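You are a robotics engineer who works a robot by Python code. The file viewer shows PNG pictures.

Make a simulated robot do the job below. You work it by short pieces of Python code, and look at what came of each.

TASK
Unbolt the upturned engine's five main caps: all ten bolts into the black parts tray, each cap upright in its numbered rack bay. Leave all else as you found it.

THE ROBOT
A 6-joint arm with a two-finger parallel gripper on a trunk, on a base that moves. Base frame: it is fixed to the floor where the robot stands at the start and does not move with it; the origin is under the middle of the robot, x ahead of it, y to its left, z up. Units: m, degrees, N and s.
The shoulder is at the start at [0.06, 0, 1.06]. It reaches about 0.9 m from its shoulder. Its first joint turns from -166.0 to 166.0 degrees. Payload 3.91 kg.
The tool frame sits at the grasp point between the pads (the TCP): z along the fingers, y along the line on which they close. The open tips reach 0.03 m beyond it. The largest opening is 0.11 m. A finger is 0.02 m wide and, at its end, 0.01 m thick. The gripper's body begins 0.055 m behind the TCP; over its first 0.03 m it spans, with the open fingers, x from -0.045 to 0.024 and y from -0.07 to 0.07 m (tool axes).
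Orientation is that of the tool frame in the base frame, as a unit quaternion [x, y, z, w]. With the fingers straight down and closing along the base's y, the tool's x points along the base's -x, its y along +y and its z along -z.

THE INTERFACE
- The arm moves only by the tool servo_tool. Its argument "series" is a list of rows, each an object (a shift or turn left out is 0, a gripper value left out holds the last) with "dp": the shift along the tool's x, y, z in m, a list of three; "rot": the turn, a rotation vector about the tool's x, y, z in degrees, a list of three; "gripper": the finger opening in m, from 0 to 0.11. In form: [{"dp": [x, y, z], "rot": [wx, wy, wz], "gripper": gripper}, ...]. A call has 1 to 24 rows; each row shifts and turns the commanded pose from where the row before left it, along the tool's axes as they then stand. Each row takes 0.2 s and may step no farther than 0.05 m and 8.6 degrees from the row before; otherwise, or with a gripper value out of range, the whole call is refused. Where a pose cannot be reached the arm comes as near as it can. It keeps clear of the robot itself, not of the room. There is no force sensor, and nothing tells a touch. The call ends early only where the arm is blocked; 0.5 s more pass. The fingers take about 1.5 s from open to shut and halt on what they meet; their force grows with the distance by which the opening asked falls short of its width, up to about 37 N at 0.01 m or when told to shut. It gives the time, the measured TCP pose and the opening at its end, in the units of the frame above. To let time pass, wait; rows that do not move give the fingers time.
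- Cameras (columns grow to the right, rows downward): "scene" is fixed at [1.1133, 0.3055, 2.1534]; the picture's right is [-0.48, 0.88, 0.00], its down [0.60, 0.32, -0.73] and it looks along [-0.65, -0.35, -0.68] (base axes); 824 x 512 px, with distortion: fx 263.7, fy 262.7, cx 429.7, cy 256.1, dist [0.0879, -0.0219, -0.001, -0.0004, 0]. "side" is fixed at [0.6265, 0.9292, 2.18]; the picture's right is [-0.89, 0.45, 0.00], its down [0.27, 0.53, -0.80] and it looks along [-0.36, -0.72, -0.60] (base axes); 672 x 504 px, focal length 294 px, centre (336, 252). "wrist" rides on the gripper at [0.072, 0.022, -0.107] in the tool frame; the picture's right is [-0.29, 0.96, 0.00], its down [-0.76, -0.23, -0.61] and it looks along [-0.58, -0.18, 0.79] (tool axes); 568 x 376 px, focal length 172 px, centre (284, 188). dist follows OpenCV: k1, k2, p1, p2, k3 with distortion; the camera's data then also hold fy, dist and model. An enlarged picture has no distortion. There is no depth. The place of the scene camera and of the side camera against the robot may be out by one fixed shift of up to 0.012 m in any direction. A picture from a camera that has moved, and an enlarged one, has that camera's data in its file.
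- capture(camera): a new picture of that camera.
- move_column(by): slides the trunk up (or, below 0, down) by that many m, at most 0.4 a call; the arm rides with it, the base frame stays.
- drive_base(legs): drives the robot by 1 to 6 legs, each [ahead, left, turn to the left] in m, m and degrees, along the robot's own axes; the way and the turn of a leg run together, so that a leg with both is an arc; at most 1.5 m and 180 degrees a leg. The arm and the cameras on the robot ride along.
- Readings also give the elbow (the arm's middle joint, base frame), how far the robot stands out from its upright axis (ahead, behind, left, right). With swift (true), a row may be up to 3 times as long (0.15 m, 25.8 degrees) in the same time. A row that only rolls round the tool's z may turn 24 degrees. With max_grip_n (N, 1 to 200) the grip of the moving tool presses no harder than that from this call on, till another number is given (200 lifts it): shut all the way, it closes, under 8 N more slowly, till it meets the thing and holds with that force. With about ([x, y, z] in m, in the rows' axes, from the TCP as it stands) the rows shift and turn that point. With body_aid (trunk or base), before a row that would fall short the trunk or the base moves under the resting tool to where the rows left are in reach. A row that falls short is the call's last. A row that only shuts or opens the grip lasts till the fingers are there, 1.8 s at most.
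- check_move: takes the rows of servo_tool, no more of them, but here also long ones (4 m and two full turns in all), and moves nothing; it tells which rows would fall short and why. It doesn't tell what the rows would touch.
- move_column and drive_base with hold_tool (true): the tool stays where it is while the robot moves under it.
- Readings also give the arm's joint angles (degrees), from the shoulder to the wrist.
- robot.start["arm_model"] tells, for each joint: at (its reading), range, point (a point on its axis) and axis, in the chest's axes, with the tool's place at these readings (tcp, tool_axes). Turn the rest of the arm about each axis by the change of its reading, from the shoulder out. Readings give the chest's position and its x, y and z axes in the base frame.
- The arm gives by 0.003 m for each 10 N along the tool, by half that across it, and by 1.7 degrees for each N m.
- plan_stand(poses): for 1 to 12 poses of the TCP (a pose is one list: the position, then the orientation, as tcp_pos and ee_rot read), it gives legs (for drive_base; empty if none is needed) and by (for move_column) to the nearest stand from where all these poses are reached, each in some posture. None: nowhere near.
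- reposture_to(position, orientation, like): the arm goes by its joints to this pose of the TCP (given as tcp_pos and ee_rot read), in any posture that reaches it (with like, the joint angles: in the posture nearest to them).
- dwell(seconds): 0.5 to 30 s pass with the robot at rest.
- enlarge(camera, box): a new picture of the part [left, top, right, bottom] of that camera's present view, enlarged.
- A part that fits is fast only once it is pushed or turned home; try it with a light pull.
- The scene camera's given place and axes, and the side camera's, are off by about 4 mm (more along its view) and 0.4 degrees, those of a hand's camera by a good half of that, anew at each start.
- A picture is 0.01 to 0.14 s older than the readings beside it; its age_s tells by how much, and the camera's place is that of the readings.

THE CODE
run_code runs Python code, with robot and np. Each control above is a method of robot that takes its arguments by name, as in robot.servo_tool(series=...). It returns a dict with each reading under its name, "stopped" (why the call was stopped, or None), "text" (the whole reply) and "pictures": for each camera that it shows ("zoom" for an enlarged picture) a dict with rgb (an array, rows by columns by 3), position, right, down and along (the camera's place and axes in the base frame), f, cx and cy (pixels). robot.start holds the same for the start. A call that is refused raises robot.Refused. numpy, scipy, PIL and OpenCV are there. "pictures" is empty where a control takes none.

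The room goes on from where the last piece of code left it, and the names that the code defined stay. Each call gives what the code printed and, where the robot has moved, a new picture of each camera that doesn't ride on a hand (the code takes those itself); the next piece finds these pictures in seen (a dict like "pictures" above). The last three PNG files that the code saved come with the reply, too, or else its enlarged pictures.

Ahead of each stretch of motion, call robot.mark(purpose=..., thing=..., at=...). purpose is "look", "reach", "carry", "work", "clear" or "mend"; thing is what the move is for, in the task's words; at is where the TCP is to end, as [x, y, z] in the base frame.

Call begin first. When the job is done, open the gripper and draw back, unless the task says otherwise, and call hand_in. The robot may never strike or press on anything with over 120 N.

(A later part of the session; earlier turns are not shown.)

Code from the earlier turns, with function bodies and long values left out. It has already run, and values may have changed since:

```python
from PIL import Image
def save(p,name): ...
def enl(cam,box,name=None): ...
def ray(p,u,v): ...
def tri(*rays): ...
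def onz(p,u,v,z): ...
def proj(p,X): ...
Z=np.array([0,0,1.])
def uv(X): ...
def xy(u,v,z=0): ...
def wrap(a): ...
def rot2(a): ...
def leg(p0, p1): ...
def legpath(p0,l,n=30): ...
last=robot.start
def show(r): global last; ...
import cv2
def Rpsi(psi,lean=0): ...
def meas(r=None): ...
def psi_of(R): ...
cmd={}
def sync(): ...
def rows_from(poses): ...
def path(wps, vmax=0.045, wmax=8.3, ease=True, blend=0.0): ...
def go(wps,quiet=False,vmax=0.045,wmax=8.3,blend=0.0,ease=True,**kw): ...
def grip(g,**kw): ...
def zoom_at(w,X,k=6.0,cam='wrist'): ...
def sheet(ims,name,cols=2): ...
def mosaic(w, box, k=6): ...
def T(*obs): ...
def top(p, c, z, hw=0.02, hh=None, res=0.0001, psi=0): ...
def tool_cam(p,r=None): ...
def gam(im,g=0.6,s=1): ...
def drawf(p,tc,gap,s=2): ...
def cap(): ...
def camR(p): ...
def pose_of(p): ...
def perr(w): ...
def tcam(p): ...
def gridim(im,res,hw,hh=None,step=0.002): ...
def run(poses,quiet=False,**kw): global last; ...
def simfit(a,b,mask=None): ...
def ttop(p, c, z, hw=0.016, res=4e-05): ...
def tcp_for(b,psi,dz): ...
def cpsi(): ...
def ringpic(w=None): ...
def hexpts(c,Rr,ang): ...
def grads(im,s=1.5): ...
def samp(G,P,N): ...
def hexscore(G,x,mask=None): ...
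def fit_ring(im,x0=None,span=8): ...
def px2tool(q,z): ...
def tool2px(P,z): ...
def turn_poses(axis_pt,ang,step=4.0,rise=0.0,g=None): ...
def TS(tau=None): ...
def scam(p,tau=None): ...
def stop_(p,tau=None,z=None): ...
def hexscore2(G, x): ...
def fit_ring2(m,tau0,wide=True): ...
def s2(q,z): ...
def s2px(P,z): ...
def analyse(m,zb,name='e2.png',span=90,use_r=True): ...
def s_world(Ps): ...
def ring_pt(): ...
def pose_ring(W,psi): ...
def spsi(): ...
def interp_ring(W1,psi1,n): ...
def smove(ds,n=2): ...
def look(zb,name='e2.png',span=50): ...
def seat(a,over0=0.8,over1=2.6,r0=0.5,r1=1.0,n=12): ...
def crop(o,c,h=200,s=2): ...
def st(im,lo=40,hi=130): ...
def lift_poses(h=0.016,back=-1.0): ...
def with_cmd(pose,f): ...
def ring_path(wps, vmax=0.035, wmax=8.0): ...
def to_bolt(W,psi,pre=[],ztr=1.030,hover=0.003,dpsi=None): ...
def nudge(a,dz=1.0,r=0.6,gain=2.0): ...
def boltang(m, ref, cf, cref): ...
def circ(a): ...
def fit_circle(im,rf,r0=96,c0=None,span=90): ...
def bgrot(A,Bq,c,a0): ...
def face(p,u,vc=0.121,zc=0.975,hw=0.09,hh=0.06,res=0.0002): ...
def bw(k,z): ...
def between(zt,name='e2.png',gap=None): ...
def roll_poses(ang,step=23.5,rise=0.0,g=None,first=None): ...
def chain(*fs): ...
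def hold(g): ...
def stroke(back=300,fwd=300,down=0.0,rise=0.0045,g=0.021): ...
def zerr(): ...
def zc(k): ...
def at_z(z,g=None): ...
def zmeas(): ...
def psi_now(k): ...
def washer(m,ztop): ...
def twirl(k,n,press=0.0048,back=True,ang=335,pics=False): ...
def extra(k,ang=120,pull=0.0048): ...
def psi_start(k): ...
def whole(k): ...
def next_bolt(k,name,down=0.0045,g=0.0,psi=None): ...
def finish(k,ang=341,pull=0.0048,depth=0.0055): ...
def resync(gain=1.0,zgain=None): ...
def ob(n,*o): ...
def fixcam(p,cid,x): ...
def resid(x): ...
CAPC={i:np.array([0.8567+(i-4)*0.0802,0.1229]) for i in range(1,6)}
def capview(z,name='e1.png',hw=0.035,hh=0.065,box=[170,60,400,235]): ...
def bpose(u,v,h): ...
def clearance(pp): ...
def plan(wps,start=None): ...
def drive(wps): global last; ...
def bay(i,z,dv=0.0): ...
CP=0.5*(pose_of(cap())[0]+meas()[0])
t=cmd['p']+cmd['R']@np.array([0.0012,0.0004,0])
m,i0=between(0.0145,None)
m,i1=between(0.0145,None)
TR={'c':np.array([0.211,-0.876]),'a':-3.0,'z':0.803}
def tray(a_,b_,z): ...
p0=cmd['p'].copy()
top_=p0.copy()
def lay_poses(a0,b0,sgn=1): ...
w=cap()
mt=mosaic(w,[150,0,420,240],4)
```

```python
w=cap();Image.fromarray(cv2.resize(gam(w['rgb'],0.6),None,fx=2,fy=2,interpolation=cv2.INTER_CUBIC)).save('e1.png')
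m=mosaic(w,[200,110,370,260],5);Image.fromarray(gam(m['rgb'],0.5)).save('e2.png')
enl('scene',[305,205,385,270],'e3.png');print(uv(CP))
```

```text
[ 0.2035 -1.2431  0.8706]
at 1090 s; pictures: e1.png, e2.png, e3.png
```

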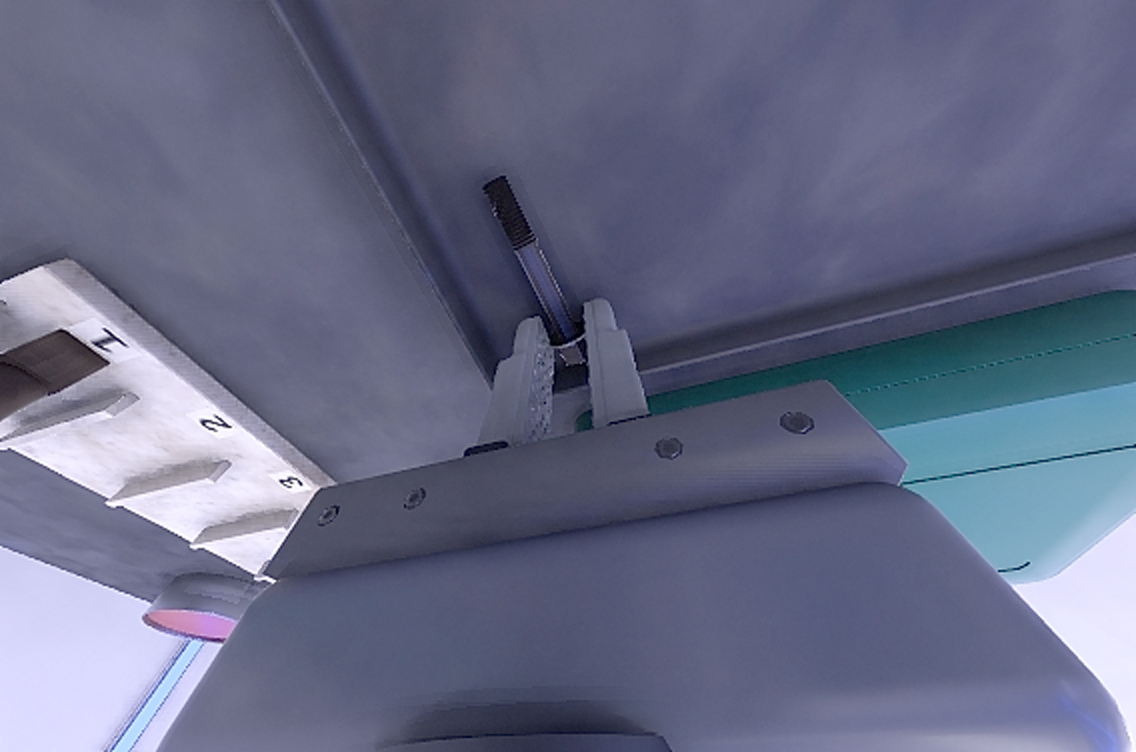

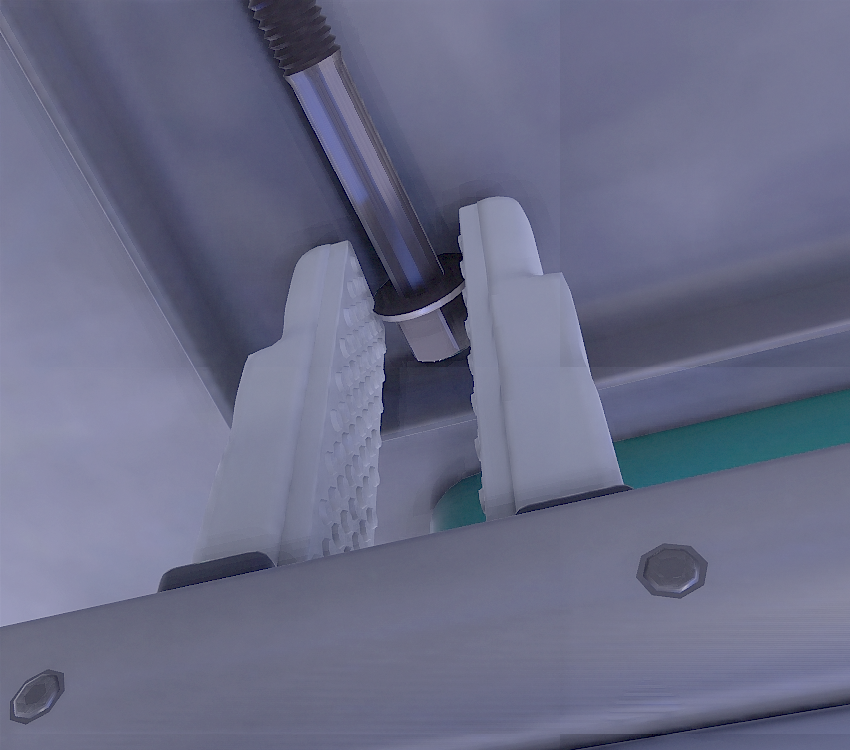

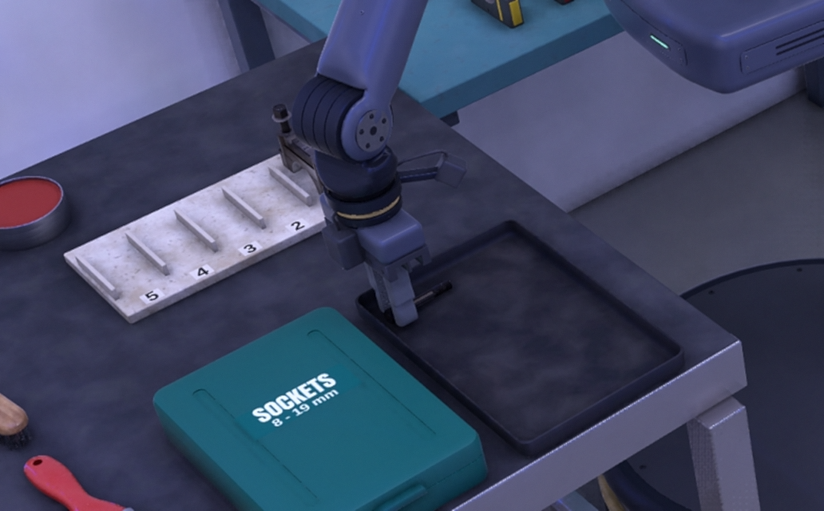

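```python
RB=Rpsi(177.1)
robot.mark(purpose='clear',thing='bolt in the parts tray',at=(cmd['p']+0.06*Z).round(4).tolist())
run(hold(0.028),quiet=True)
tb=CP-0.0362*RB[:,1];tb[2]=0.932
p1=cmd['p']+0.075*Z
p2=tb.copy();p2[2]=0.955
robot.mark(purpose='reach',thing='second bolt of cap 1',at=tb.round(4).tolist())
go([(p1,None,None),(p2,RB,0.034),(tb,None,None)],blend=0.7)
print(resync(0.0),zmeas())
between(zmeas()-0.890,'e1.png')
enl('scene',[305,205,385,270],'e3.png')
```

```text
t 1092.8 uv [ 0.1999 -1.2795  0.9335] psi 176.9 err [-1.8 -0.2  1.5] rot [-0.11  0.02  0.18] gap 0.0342 J [11.2, 49.7, 0.0, 82.8, 0.3, 47.5, -18.9] cz 1.1296  
[-1.5 -0.3  1.6] 0.9335776443103099
at 1093 s; pictures: scene, side, e1.png, e3.png
```

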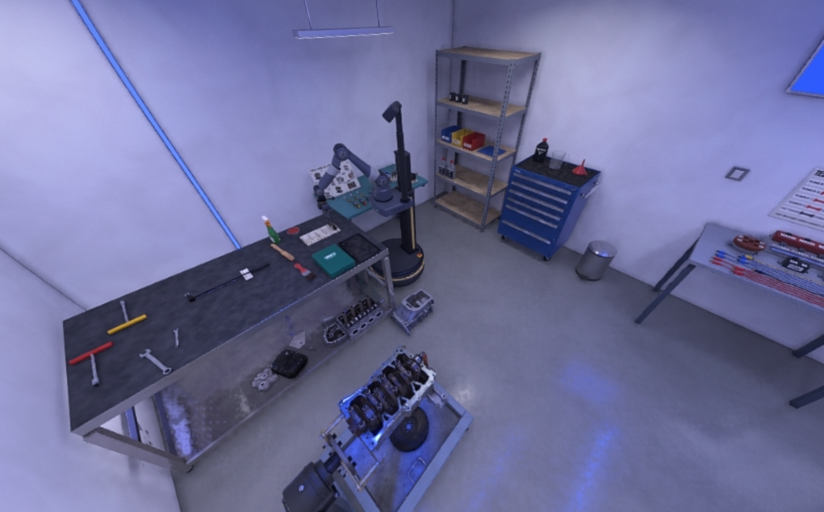

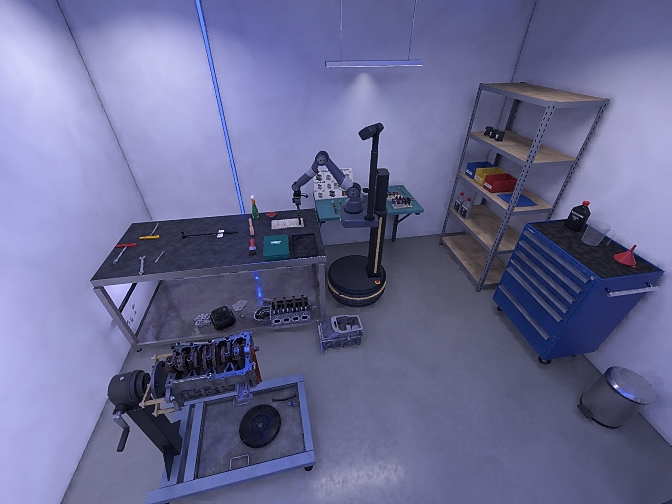

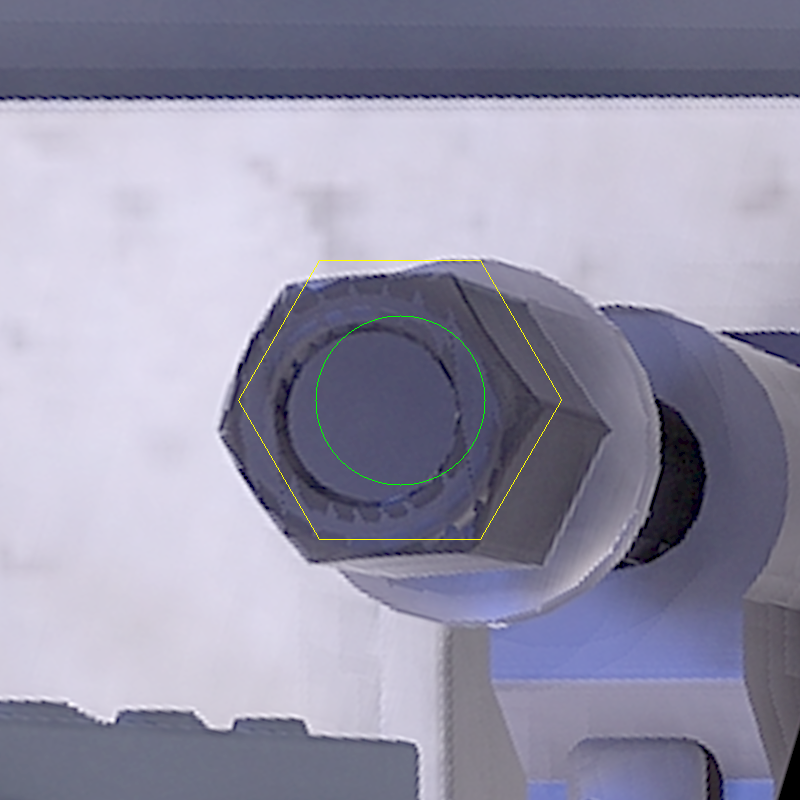

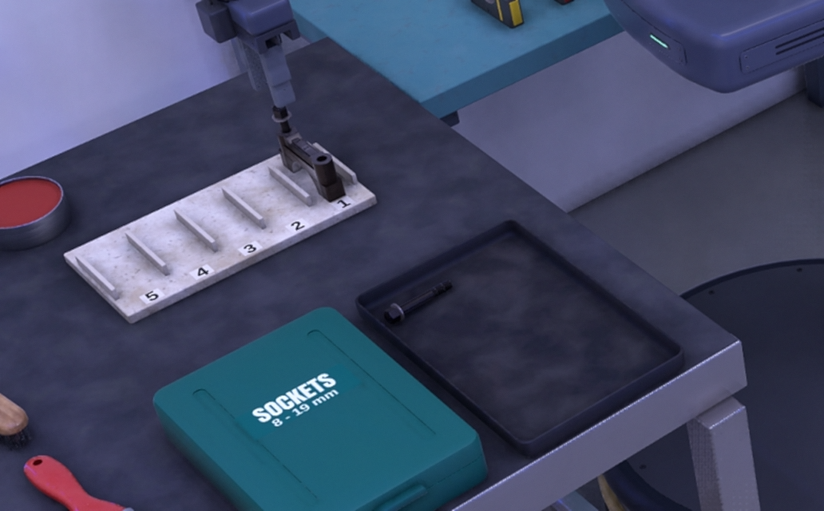

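```python
def take_bolt(px,py,thing,zg=0.905):
    resync(1.0)
    d=cmd['R']@np.array([(px-380)/20000,(py-396)/20000,0]);p=cmd['p']+d;p[2]=zg
    robot.mark(purpose='reach',thing=thing,at=p.round(4).tolist())
    pm=p.copy();pm[2]=cmd['p'][2]-0.008
    go([(pm,None,0.03),(p,None,None)],vmax=0.012,quiet=True)
    run(hold(0.0),max_grip_n=12)
    g=last['finger_gap']
    assert 0.012<g<0.021,g
    q=p.copy();q[2]=0.968
    robot.mark(purpose='carry',thing=thing,at=q.round(4).tolist())
    go([(q,None,None)],vmax=0.010)
take_bolt(371,416,'second bolt of cap 1')
w=cap();m=mosaic(w,[200,90,370,240],5);Image.fromarray(gam(m['rgb'],0.5)).save('e2.png')
enl('scene',[305,205,385,270],'e3.png')
```

```text
t 1095.4 uv [ 0.202  -1.2778  0.9049] psi 176.9 err [ 1.3  0.8 -0.1] rot [0.05 0.34 0.18] gap 0.0184 J [10.7, 53.2, 0.0, 82.4, 0.0, 44.7, -18.3] cz 1.1296  
t 1097.2 uv [ 0.2021 -1.2786  0.9673] psi 177.0 err [ 1.4 -0.  -0.7] rot [-0.08  0.24  0.05] gap 0.0183 J [10.8, 46.0, 0.0, 82.1, 0.1, 52.2, -18.4] cz 1.1296
at 1097 s; pictures: scene, side, e2.png, e3.png
```

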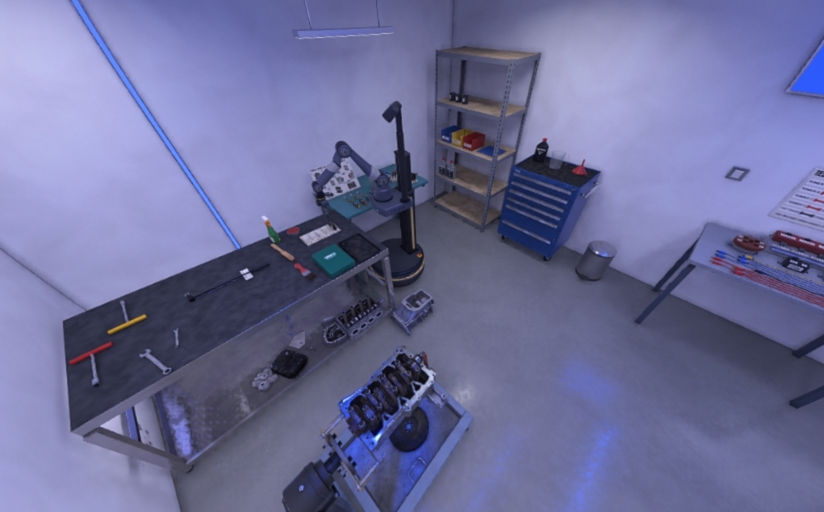

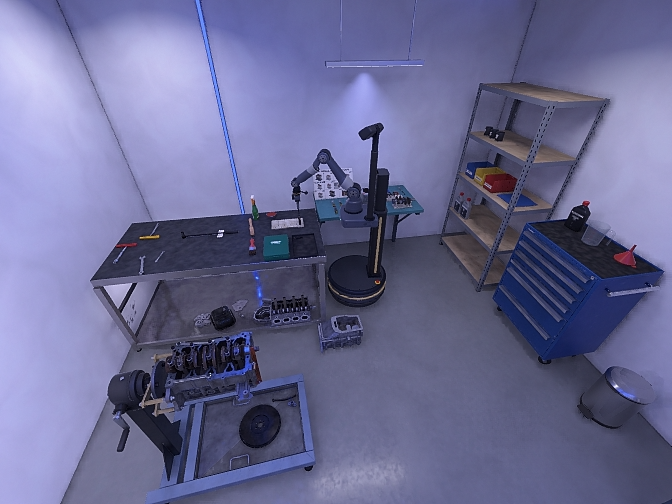

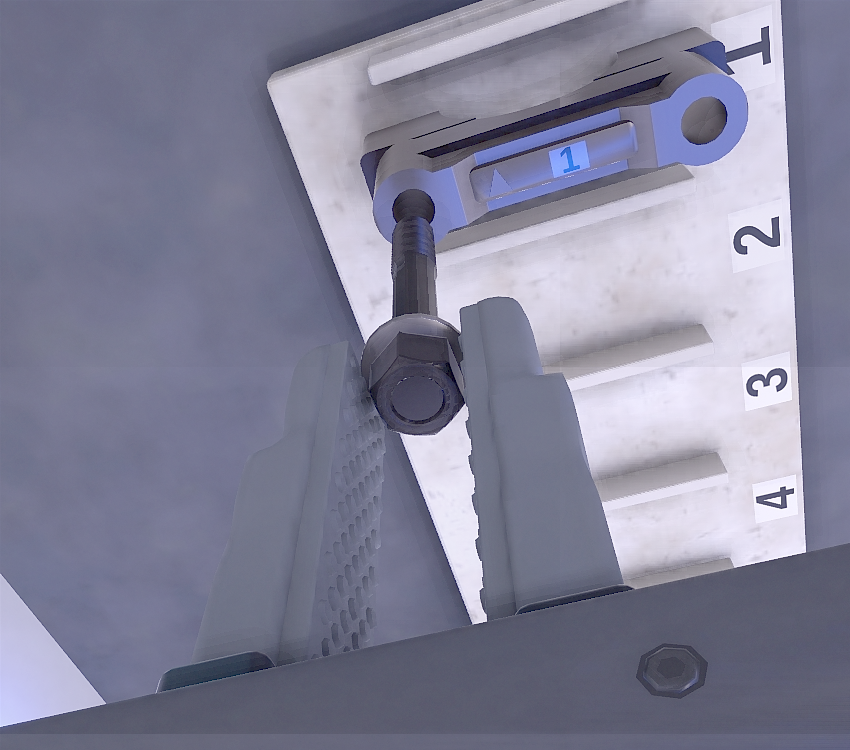

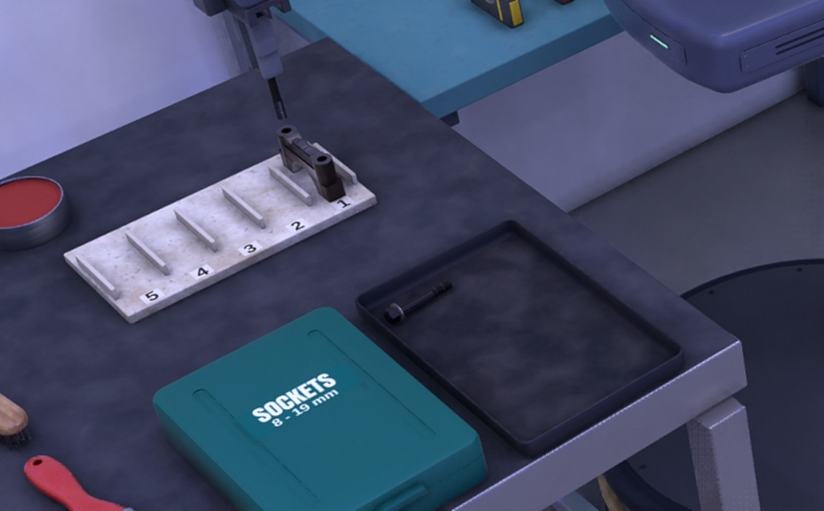

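```python
def bolt_to_tray(a,b,thing):
    robot.mark(purpose='carry',thing=thing+' into the black parts tray',at=tray(a+0.07,b,0.839).round(4).tolist())
    p0=cmd['p'].copy();t=tray(a,b,0.978);p1=p0+0.15*(t-p0);p1[2]=0.982
    go([(p1,None,None),(t,Rpsi(177.0),None),(tray(a,b,0.908),None,None)],blend=0.7,vmax=0.04)
    assert 0.012<last['finger_gap']<0.021
    print(resync(0.8))
    run(lay_poses(a,b))
    w=cap();m=mosaic(w,[180,50,400,240],4);Image.fromarray(gam(m['rgb'],0.5)).save('e2.png')
bolt_to_tray(-0.003,-0.06,'second bolt of cap 1')
enl('scene',[305,205,385,270],'e3.png')
```

```text
t 1100.0 uv [ 0.2049 -0.9324  0.9081] psi 177.2 err [0.  3.4 0.1] rot [-0.23  0.03 -0.16] gap 0.0183 J [-30.7, 52.5, 0.0, 83.1, 0.4, 44.2, 22.8] cz 1.1306  
[-0.5  3.2 -0.2]
t 1102.3 uv [ 0.275  -0.9397  0.8397] psi 177.2 err [-0.2 -0.2  1.1] rot [-0.34  0.05 -0.16] gap 0.0182 J [-27.3, 67.4, 0.0, 65.9, 0.4, 46.6, 19.4] cz 1.1307
at 1102 s; pictures: scene, side, e2.png, e3.png
```

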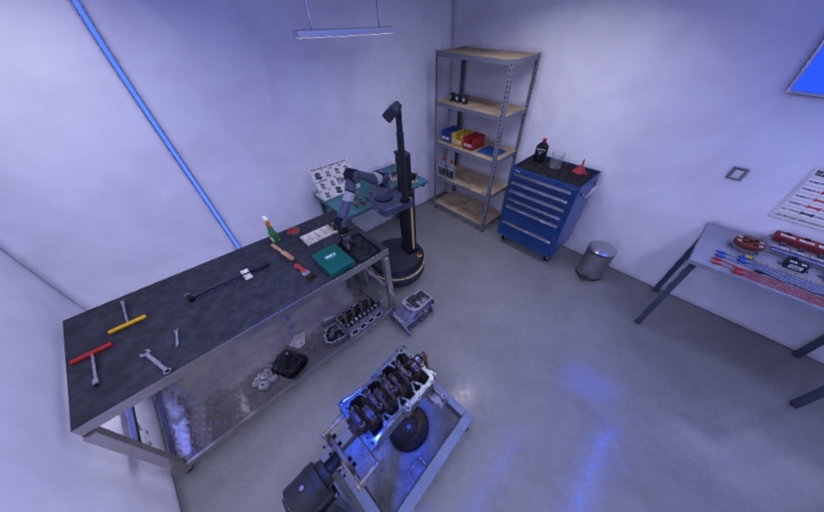

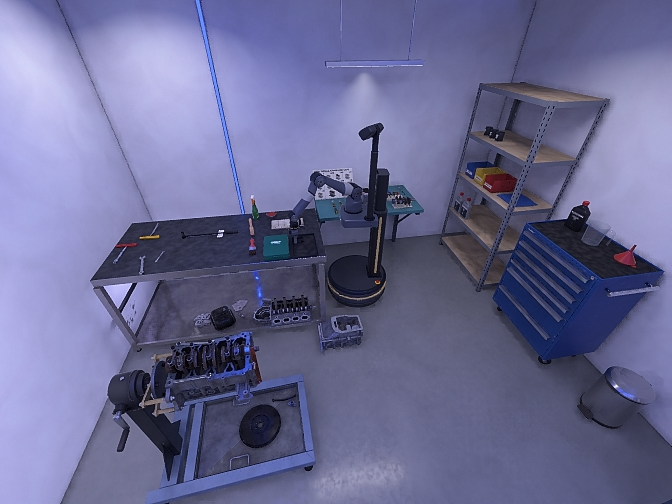

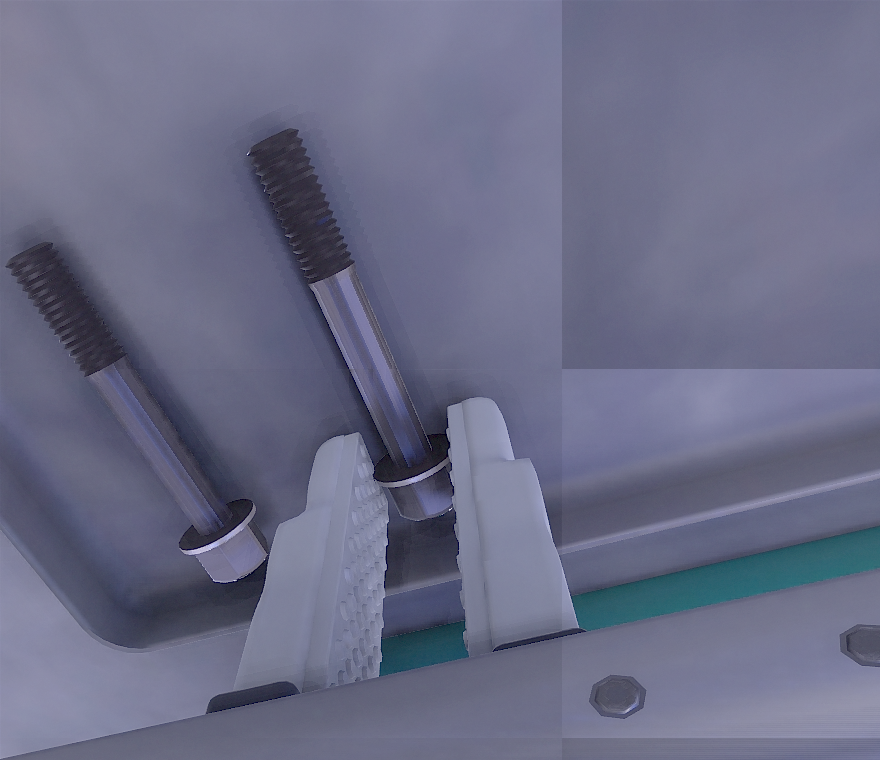

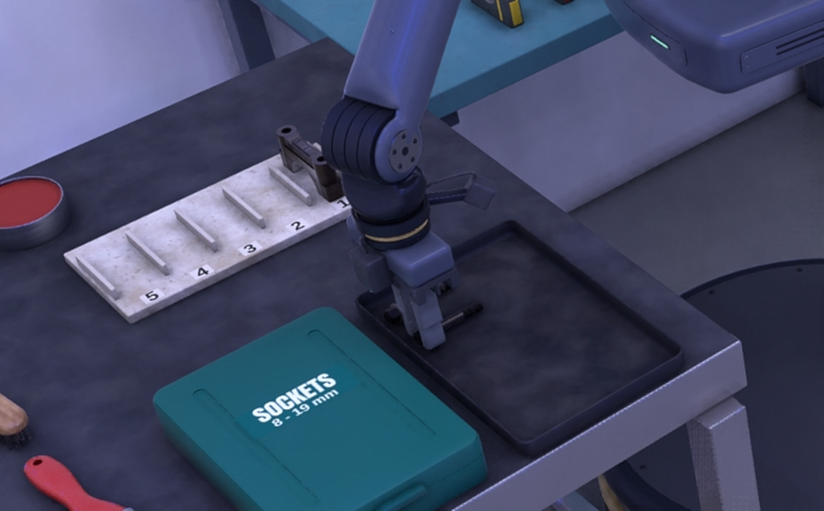

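```python
for w1 in [(-0.72,-0.40,-5),(-0.68,-0.38,-5),(-0.75,-0.45,-5),(-0.70,-0.30,-5)]:
    plan([w1,(0.0,0.123,0)])
plan([(-0.58,-0.68,-8),(-0.52,-0.2,-4),(0.0,0.123,0)])
```

```text
[[-0.501, 0.631, 5.4], [0.697, 0.554, 5.0]] {'stand': np.float64(0.062), 'casting': np.float64(-0.005), 'bench': np.float64(0.064)}
[[-0.464, 0.656, 5.4], [0.658, 0.532, 5.0]] {'stand': np.float64(0.062), 'casting': np.float64(-0.022), 'bench': np.float64(0.064)}
[[-0.524, 0.578, 5.4], [0.725, 0.605, 5.0]] {'stand': np.float64(0.062), 'casting': np.float64(0.008), 'bench': np.float64(0.064)}
[[-0.494, 0.733, 5.4], [0.681, 0.453, 5.0]] {'stand': np.float64(0.062), 'casting': np.float64(-0.029), 'bench': np.float64(0.064)}
[[-0.334, 0.364, 2.4], [0.009, 0.484, 4.0], [0.509, 0.341, 4.0]] {'stand': np.float64(0.062), 'casting': np.float64(0.015), 'bench': np.float64(0.064)}
at 1102 s; pictures: none, as the robot has not moved
```

```python
sc=seen['scene']
def floor_pt(p,px,z=0.0):
    from scipy.optimize import least_squares
    r=least_squares(lambda x:proj(p,np.array([x[0],x[1],z]))-np.array(px),[0,0]);return uv(np.array([*r.x,z]))
for n,px in dict(cab1=(500,238),cab2=(548,259),sh1=(487,228),sh2=(435,203),bin=(583,278)).items(): print(n,floor_pt(sc,px))
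plan([(-0.80,-0.44,-5),(0.0,0.123,0)])
```

```text
cab1 [-1.586  -0.5571  0.    ]
cab2 [-1.6219  0.0747  0.    ]
sh1 [-1.6563 -0.8017  0.    ]
sh2 [-1.6632 -1.748   0.    ]
bin [-1.5871  0.4913  0.    ]
[[-0.575, 0.581, 5.4], [0.775, 0.598, 5.0]] {'stand': np.float64(0.062), 'casting': np.float64(0.027), 'bench': np.float64(0.064)}
at 1102 s; pictures: none, as the robot has not moved
```

```python
def carry_pose(z=1.135,ahead=0.45):
    b=last['robot x, y, heading'];h=np.radians(b[2])
    return np.array([b[0]+ahead*np.cos(h),b[1]+ahead*np.sin(h),z]),Rpsi(180+b[2]+13.6)
def leave_tray(g=0.11):
    p,R=carry_pose(1.12)
    robot.mark(purpose='clear',thing='bolt in the parts tray',at=p.round(4).tolist())
    run(hold(0.028),quiet=True)
    go([(cmd['p']+0.07*Z,None,None),(p,R,g)],blend=0.7,max_grip_n=200)
leave_tray()
enl('scene',[305,205,385,270],'e3.png')
robot.mark(purpose='reach',thing='main cap 2',at=xy(0.45,0.123,1.12).round(4).tolist())
drive([(-0.80,-0.44,-5),(0.0,0.123,0)])
w=cap();Image.fromarray(cv2.resize(gam(w['rgb'],0.6),None,fx=2,fy=2,interpolation=cv2.INTER_CUBIC)).save('e1.png')
```

```text
t 1106.8 uv [ 0.1326 -1.1791  1.1186] psi 169.7 err [-1.4 -5.4 -1.4] rot [ 0.02  0.11 -0.1 ] gap 0.11 J [0.9, 19.5, 0.0, 93.5, 0.1, 67.1, -1.3] cz 1.1299  
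[[-0.575, 0.581, 5.4], [0.775, 0.598, 5.0]] {'stand': np.float64(0.062), 'casting': np.float64(0.027), 'bench': np.float64(0.064)}
t 1116.0 base uv [0.0185 0.1493] head 0.0 tcp [0.4697 0.144  1.1193] gap 0.11
at 1116 s; pictures: scene, side, e3.png, e1.png
```

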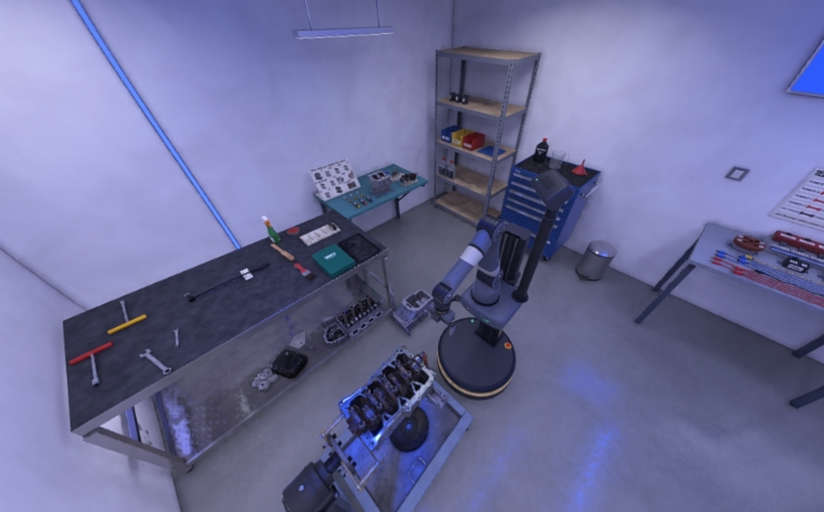

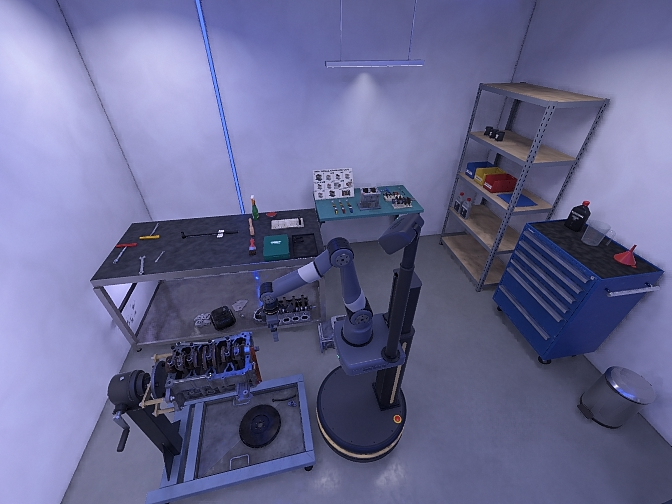

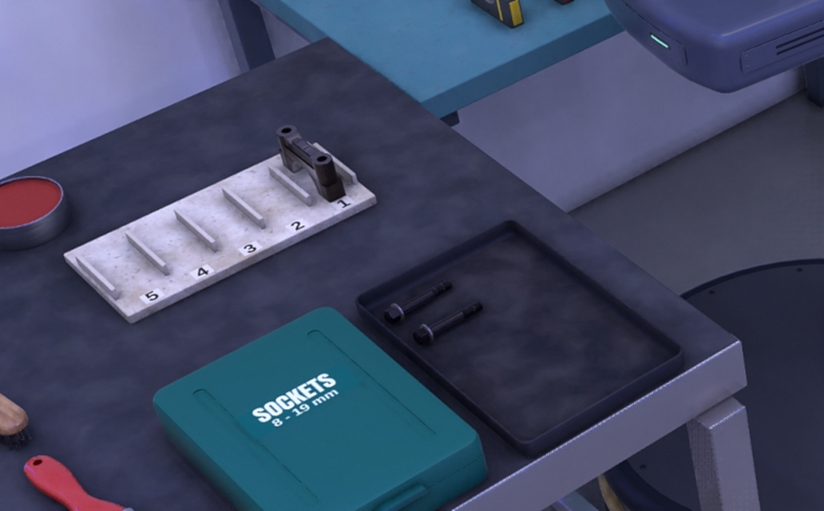

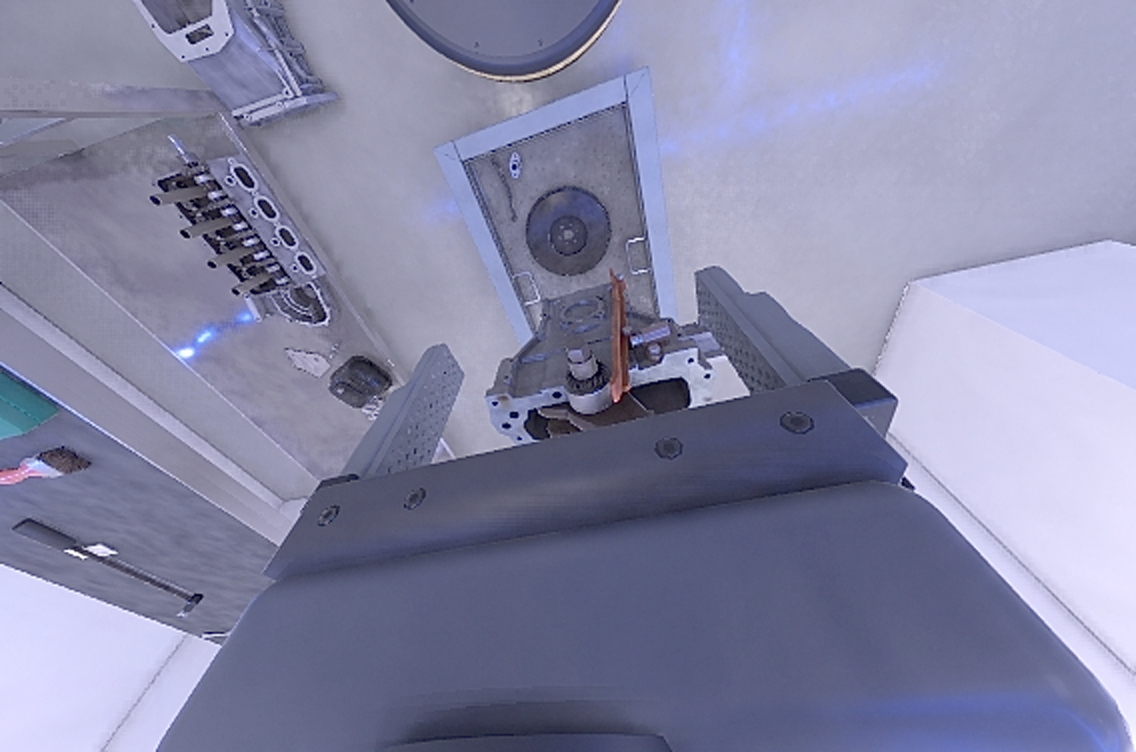

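```python
print(CAPC[2])
c=CAPC[2] if len(CAPC[2])==2 else uv(np.array(CAPC[2]))[:2]
robot.mark(purpose='reach',thing='main cap 2',at=xy(c[0],c[1]+0.001,1.012).round(4).tolist())
go([(xy(c[0]-0.01,c[1]+0.001,1.115),Rpsi(180),0.11),(xy(c[0],c[1]+0.001,1.075),None,None)],blend=0.7)
z=zmeas();print(z);m,im=capview(z-1.0305,'e1.png')
Image.fromarray(gam(m['rgb'],0.55)).save('e2.png')
```

```text
[0.6963 0.1229]
t 1117.9 uv [0.6961 0.124  1.0758] psi -179.6 err [-0.2  0.1  0.8] rot [-0.1   0.13 -0.39] gap 0.11 J [2.5, 56.7, 0.0, 40.7, 0.1, 82.6, -2.8] cz 1.1306  
1.0754334006979214
at 1118 s; pictures: scene, side, e1.png, e2.png
```

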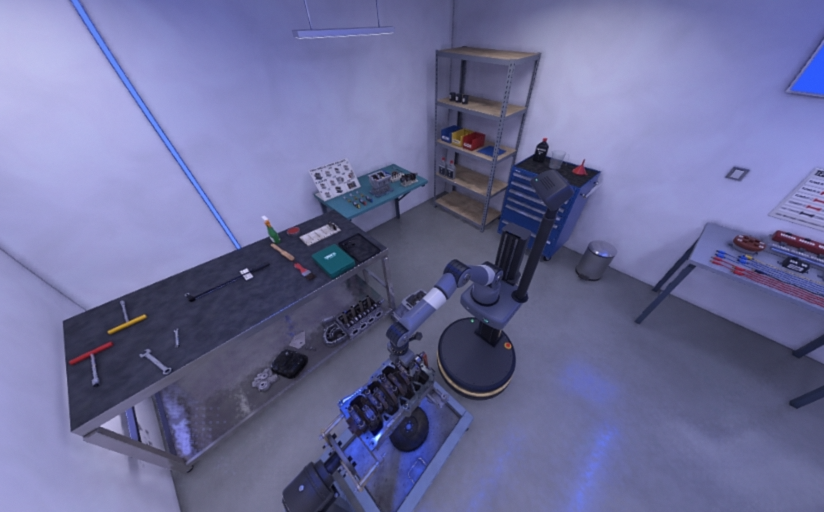

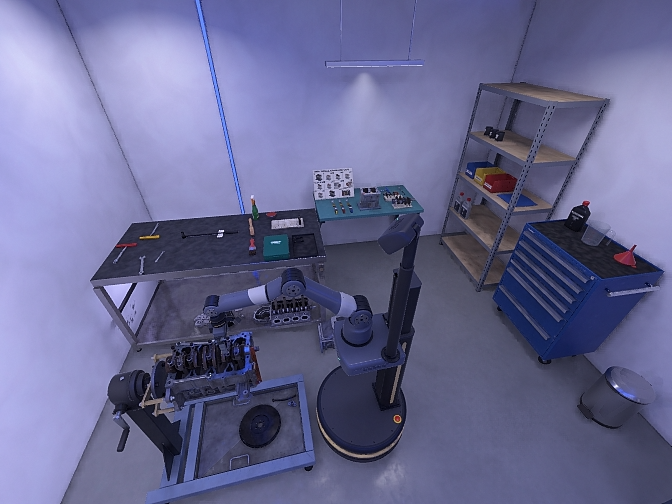

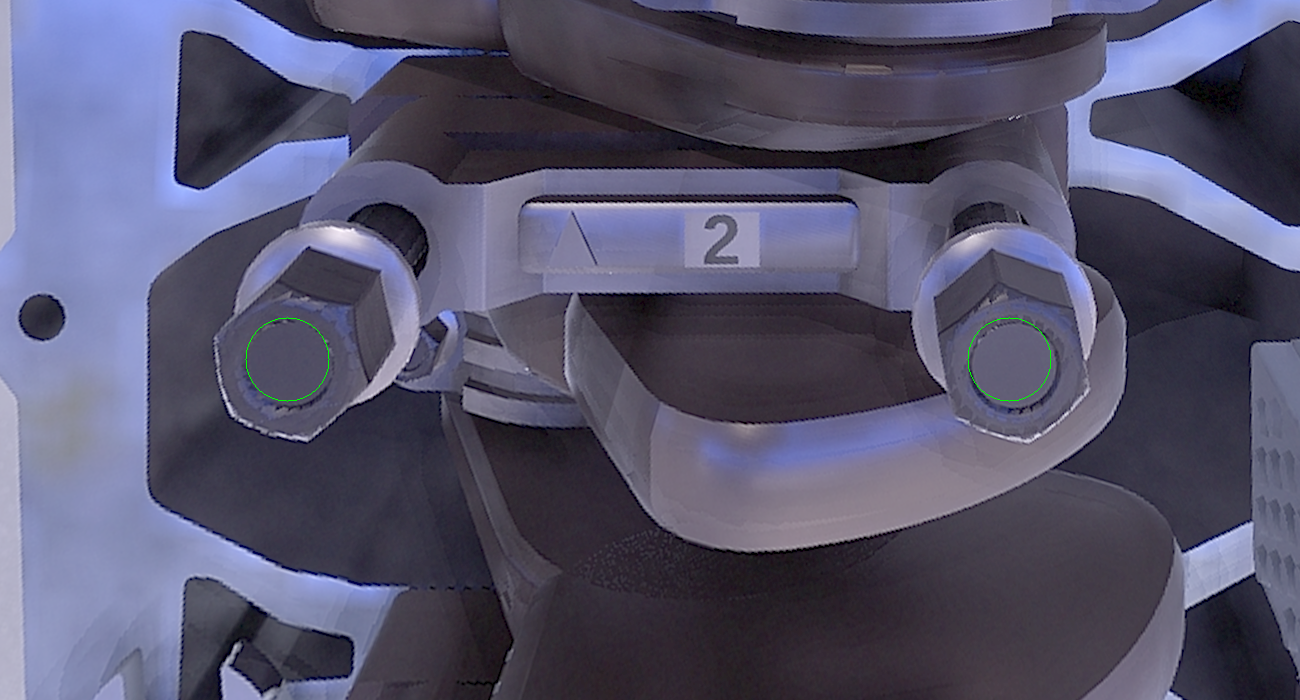

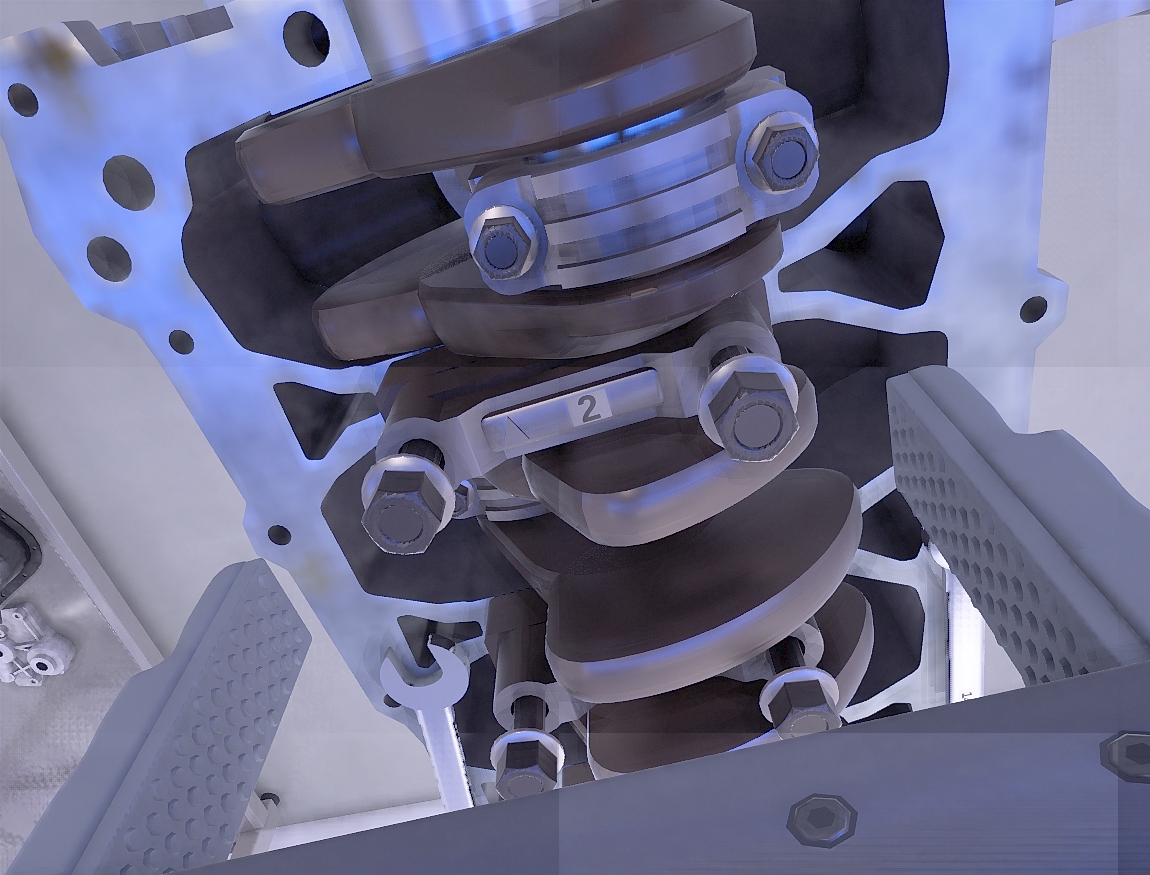

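```python
def cap_down(du,dv,dpsi,thing,zg=1.012):
    resync(1.0)
    p=cmd['p']+cmd['R']@np.array([-du/1000,dv/1000,0]);p[2]=zg
    robot.mark(purpose='reach',thing=thing,at=p.round(4).tolist())
    pm=p.copy();pm[2]=1.06
    go([(pm,dpsi,0.11),(p,None,None)],vmax=0.02)
    z=zmeas();print(z)
    return capview(z-1.0305,'e1.png')
m,im=cap_down(0.35,0.1,0.2,'main cap 2')
Image.fromarray(gam(m['rgb'],0.55)).save('e2.png')
capview(zmeas()-1.001,'e3.png');
```

```text
t 1120.1 uv [0.6967 0.1223 1.0121] psi -180.0 err [ 0.1 -1.3  0.1] rot [0.01 0.11 0.15] gap 0.11 J [2.5, 60.5, 0.0, 44.7, 0.0, 74.8, -2.5] cz 1.1306  
1.0117612114460441
at 1120 s; pictures: scene, side, e1.png, e2.png, e3.png
```

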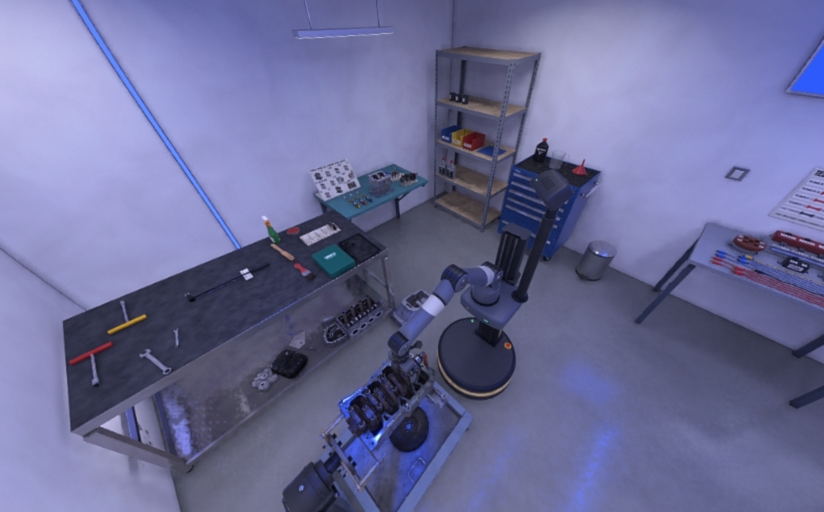

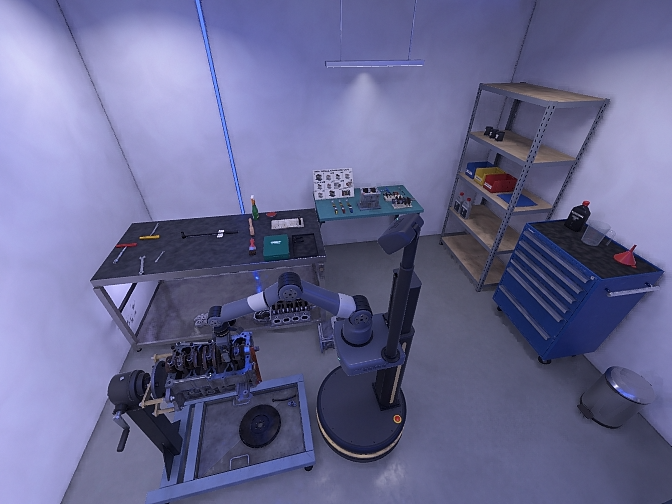

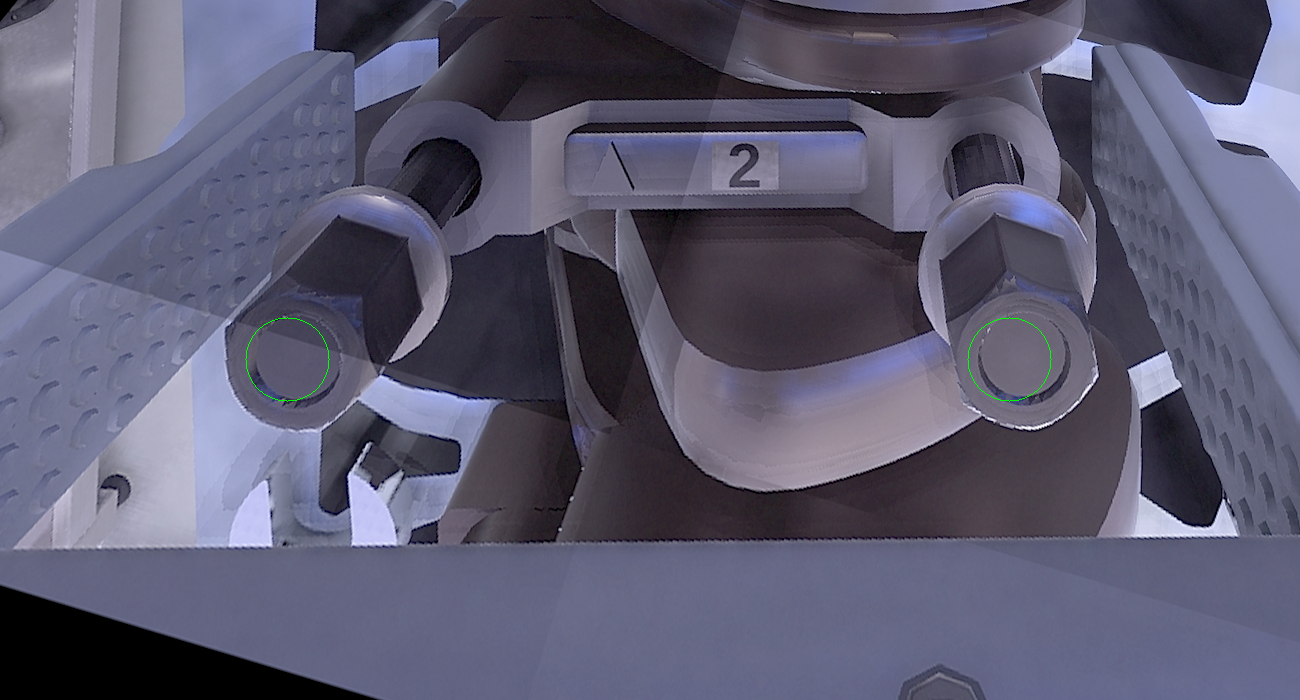

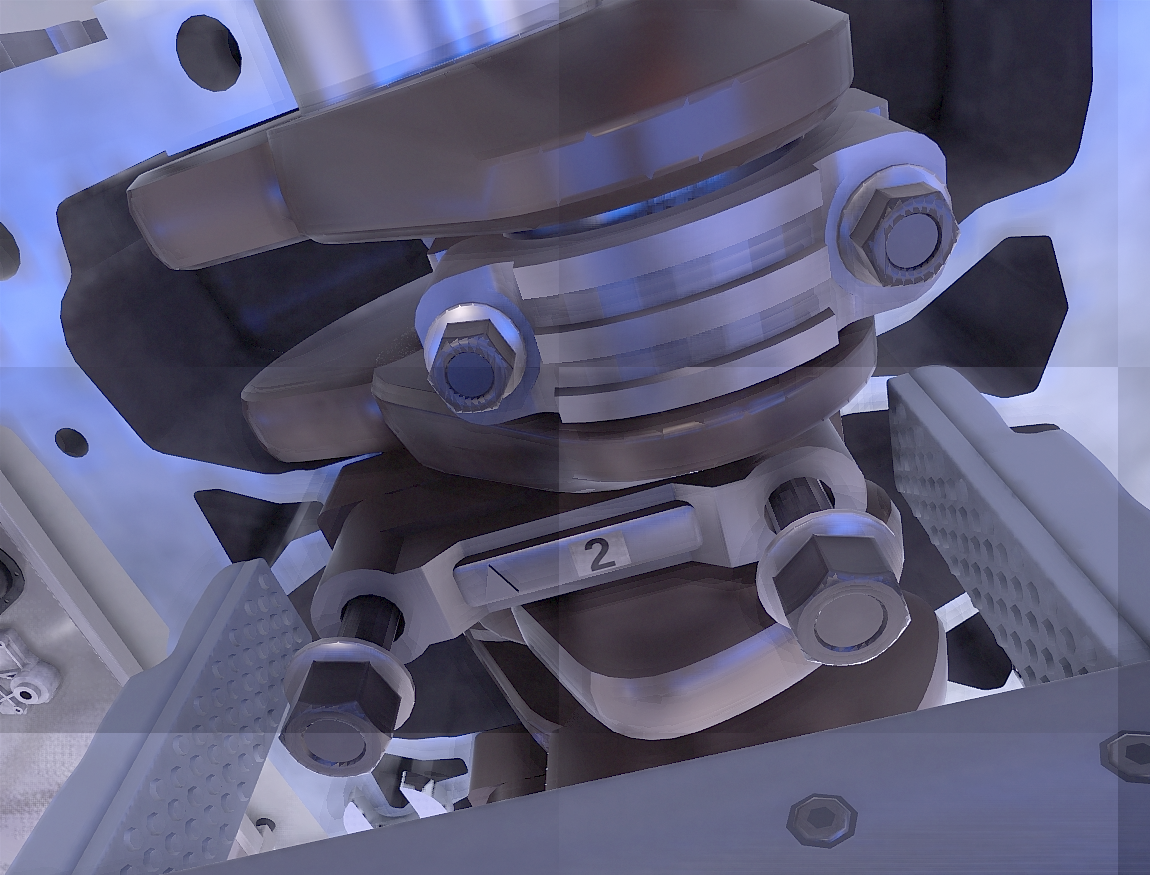

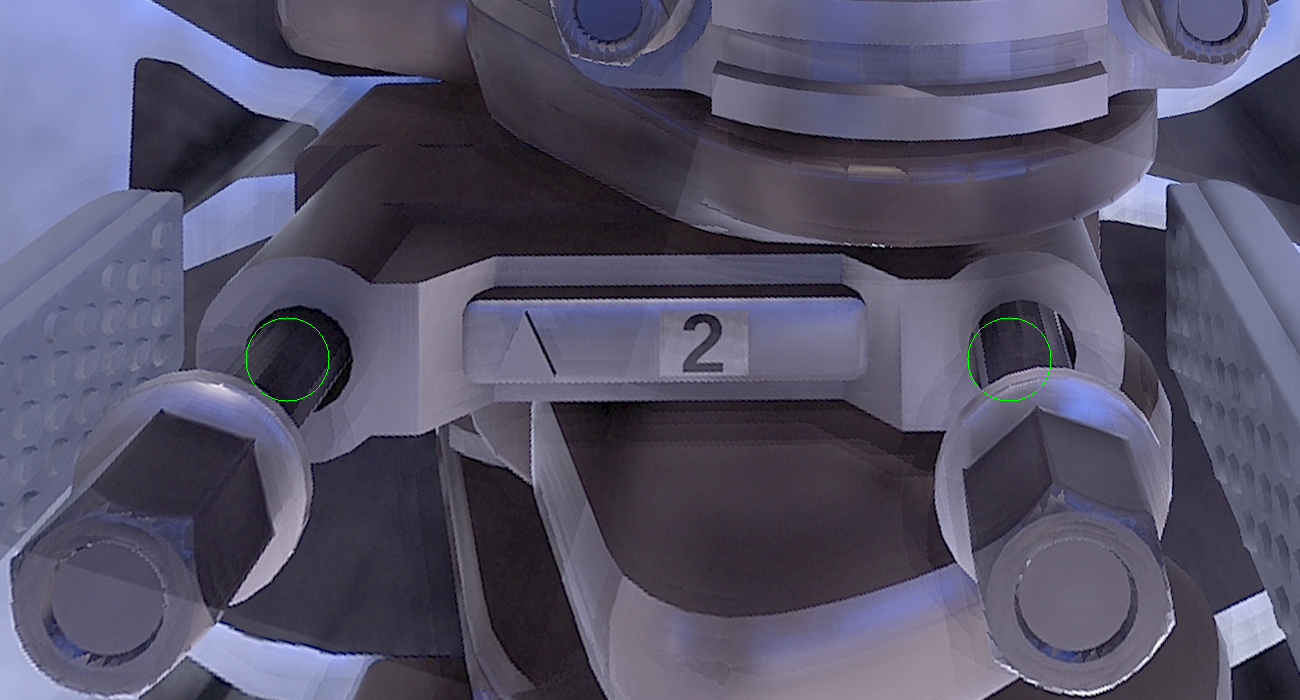

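```python
def cap_grip(du,dv,thing):
    cmd_p=cmd['p']+cmd['R']@np.array([-du/1000,dv/1000,0])
    run([(cmd_p,cmd['R'],0.104),(cmd_p,cmd['R'],0.0)],max_grip_n=200)
    g=last['finger_gap'];assert 0.09<g<0.099,g
    q=cmd['p']+0.032*Z
    robot.mark(purpose='carry',thing=thing,at=q.round(4).tolist())
    go([(q,None,None)],vmax=0.006)
    m,im=capview(0.0125,'e1.png');Image.fromarray(gam(m['rgb'],0.55)).save('e2.png')
cap_grip(-0.2,1.0,'main cap 2')
```

```text
t 1121.1 uv [0.6968 0.1243 1.0128] psi -180.0 err [ 0.4 -0.4  0.8] rot [0.03 0.23 0.15] gap 0.0944 J [2.3, 60.4, 0.0, 44.8, 0.0, 74.8, -2.3] cz 1.1306  
t 1123.0 uv [0.6967 0.1243 1.0453] psi -180.0 err [ 0.3 -0.4  1.3] rot [0.03 0.23 0.15] gap 0.0944 J [2.4, 58.4, 0.0, 42.9, 0.0, 78.8, -2.3] cz 1.1307
at 1123 s; pictures: scene, side, e1.png, e2.png
```

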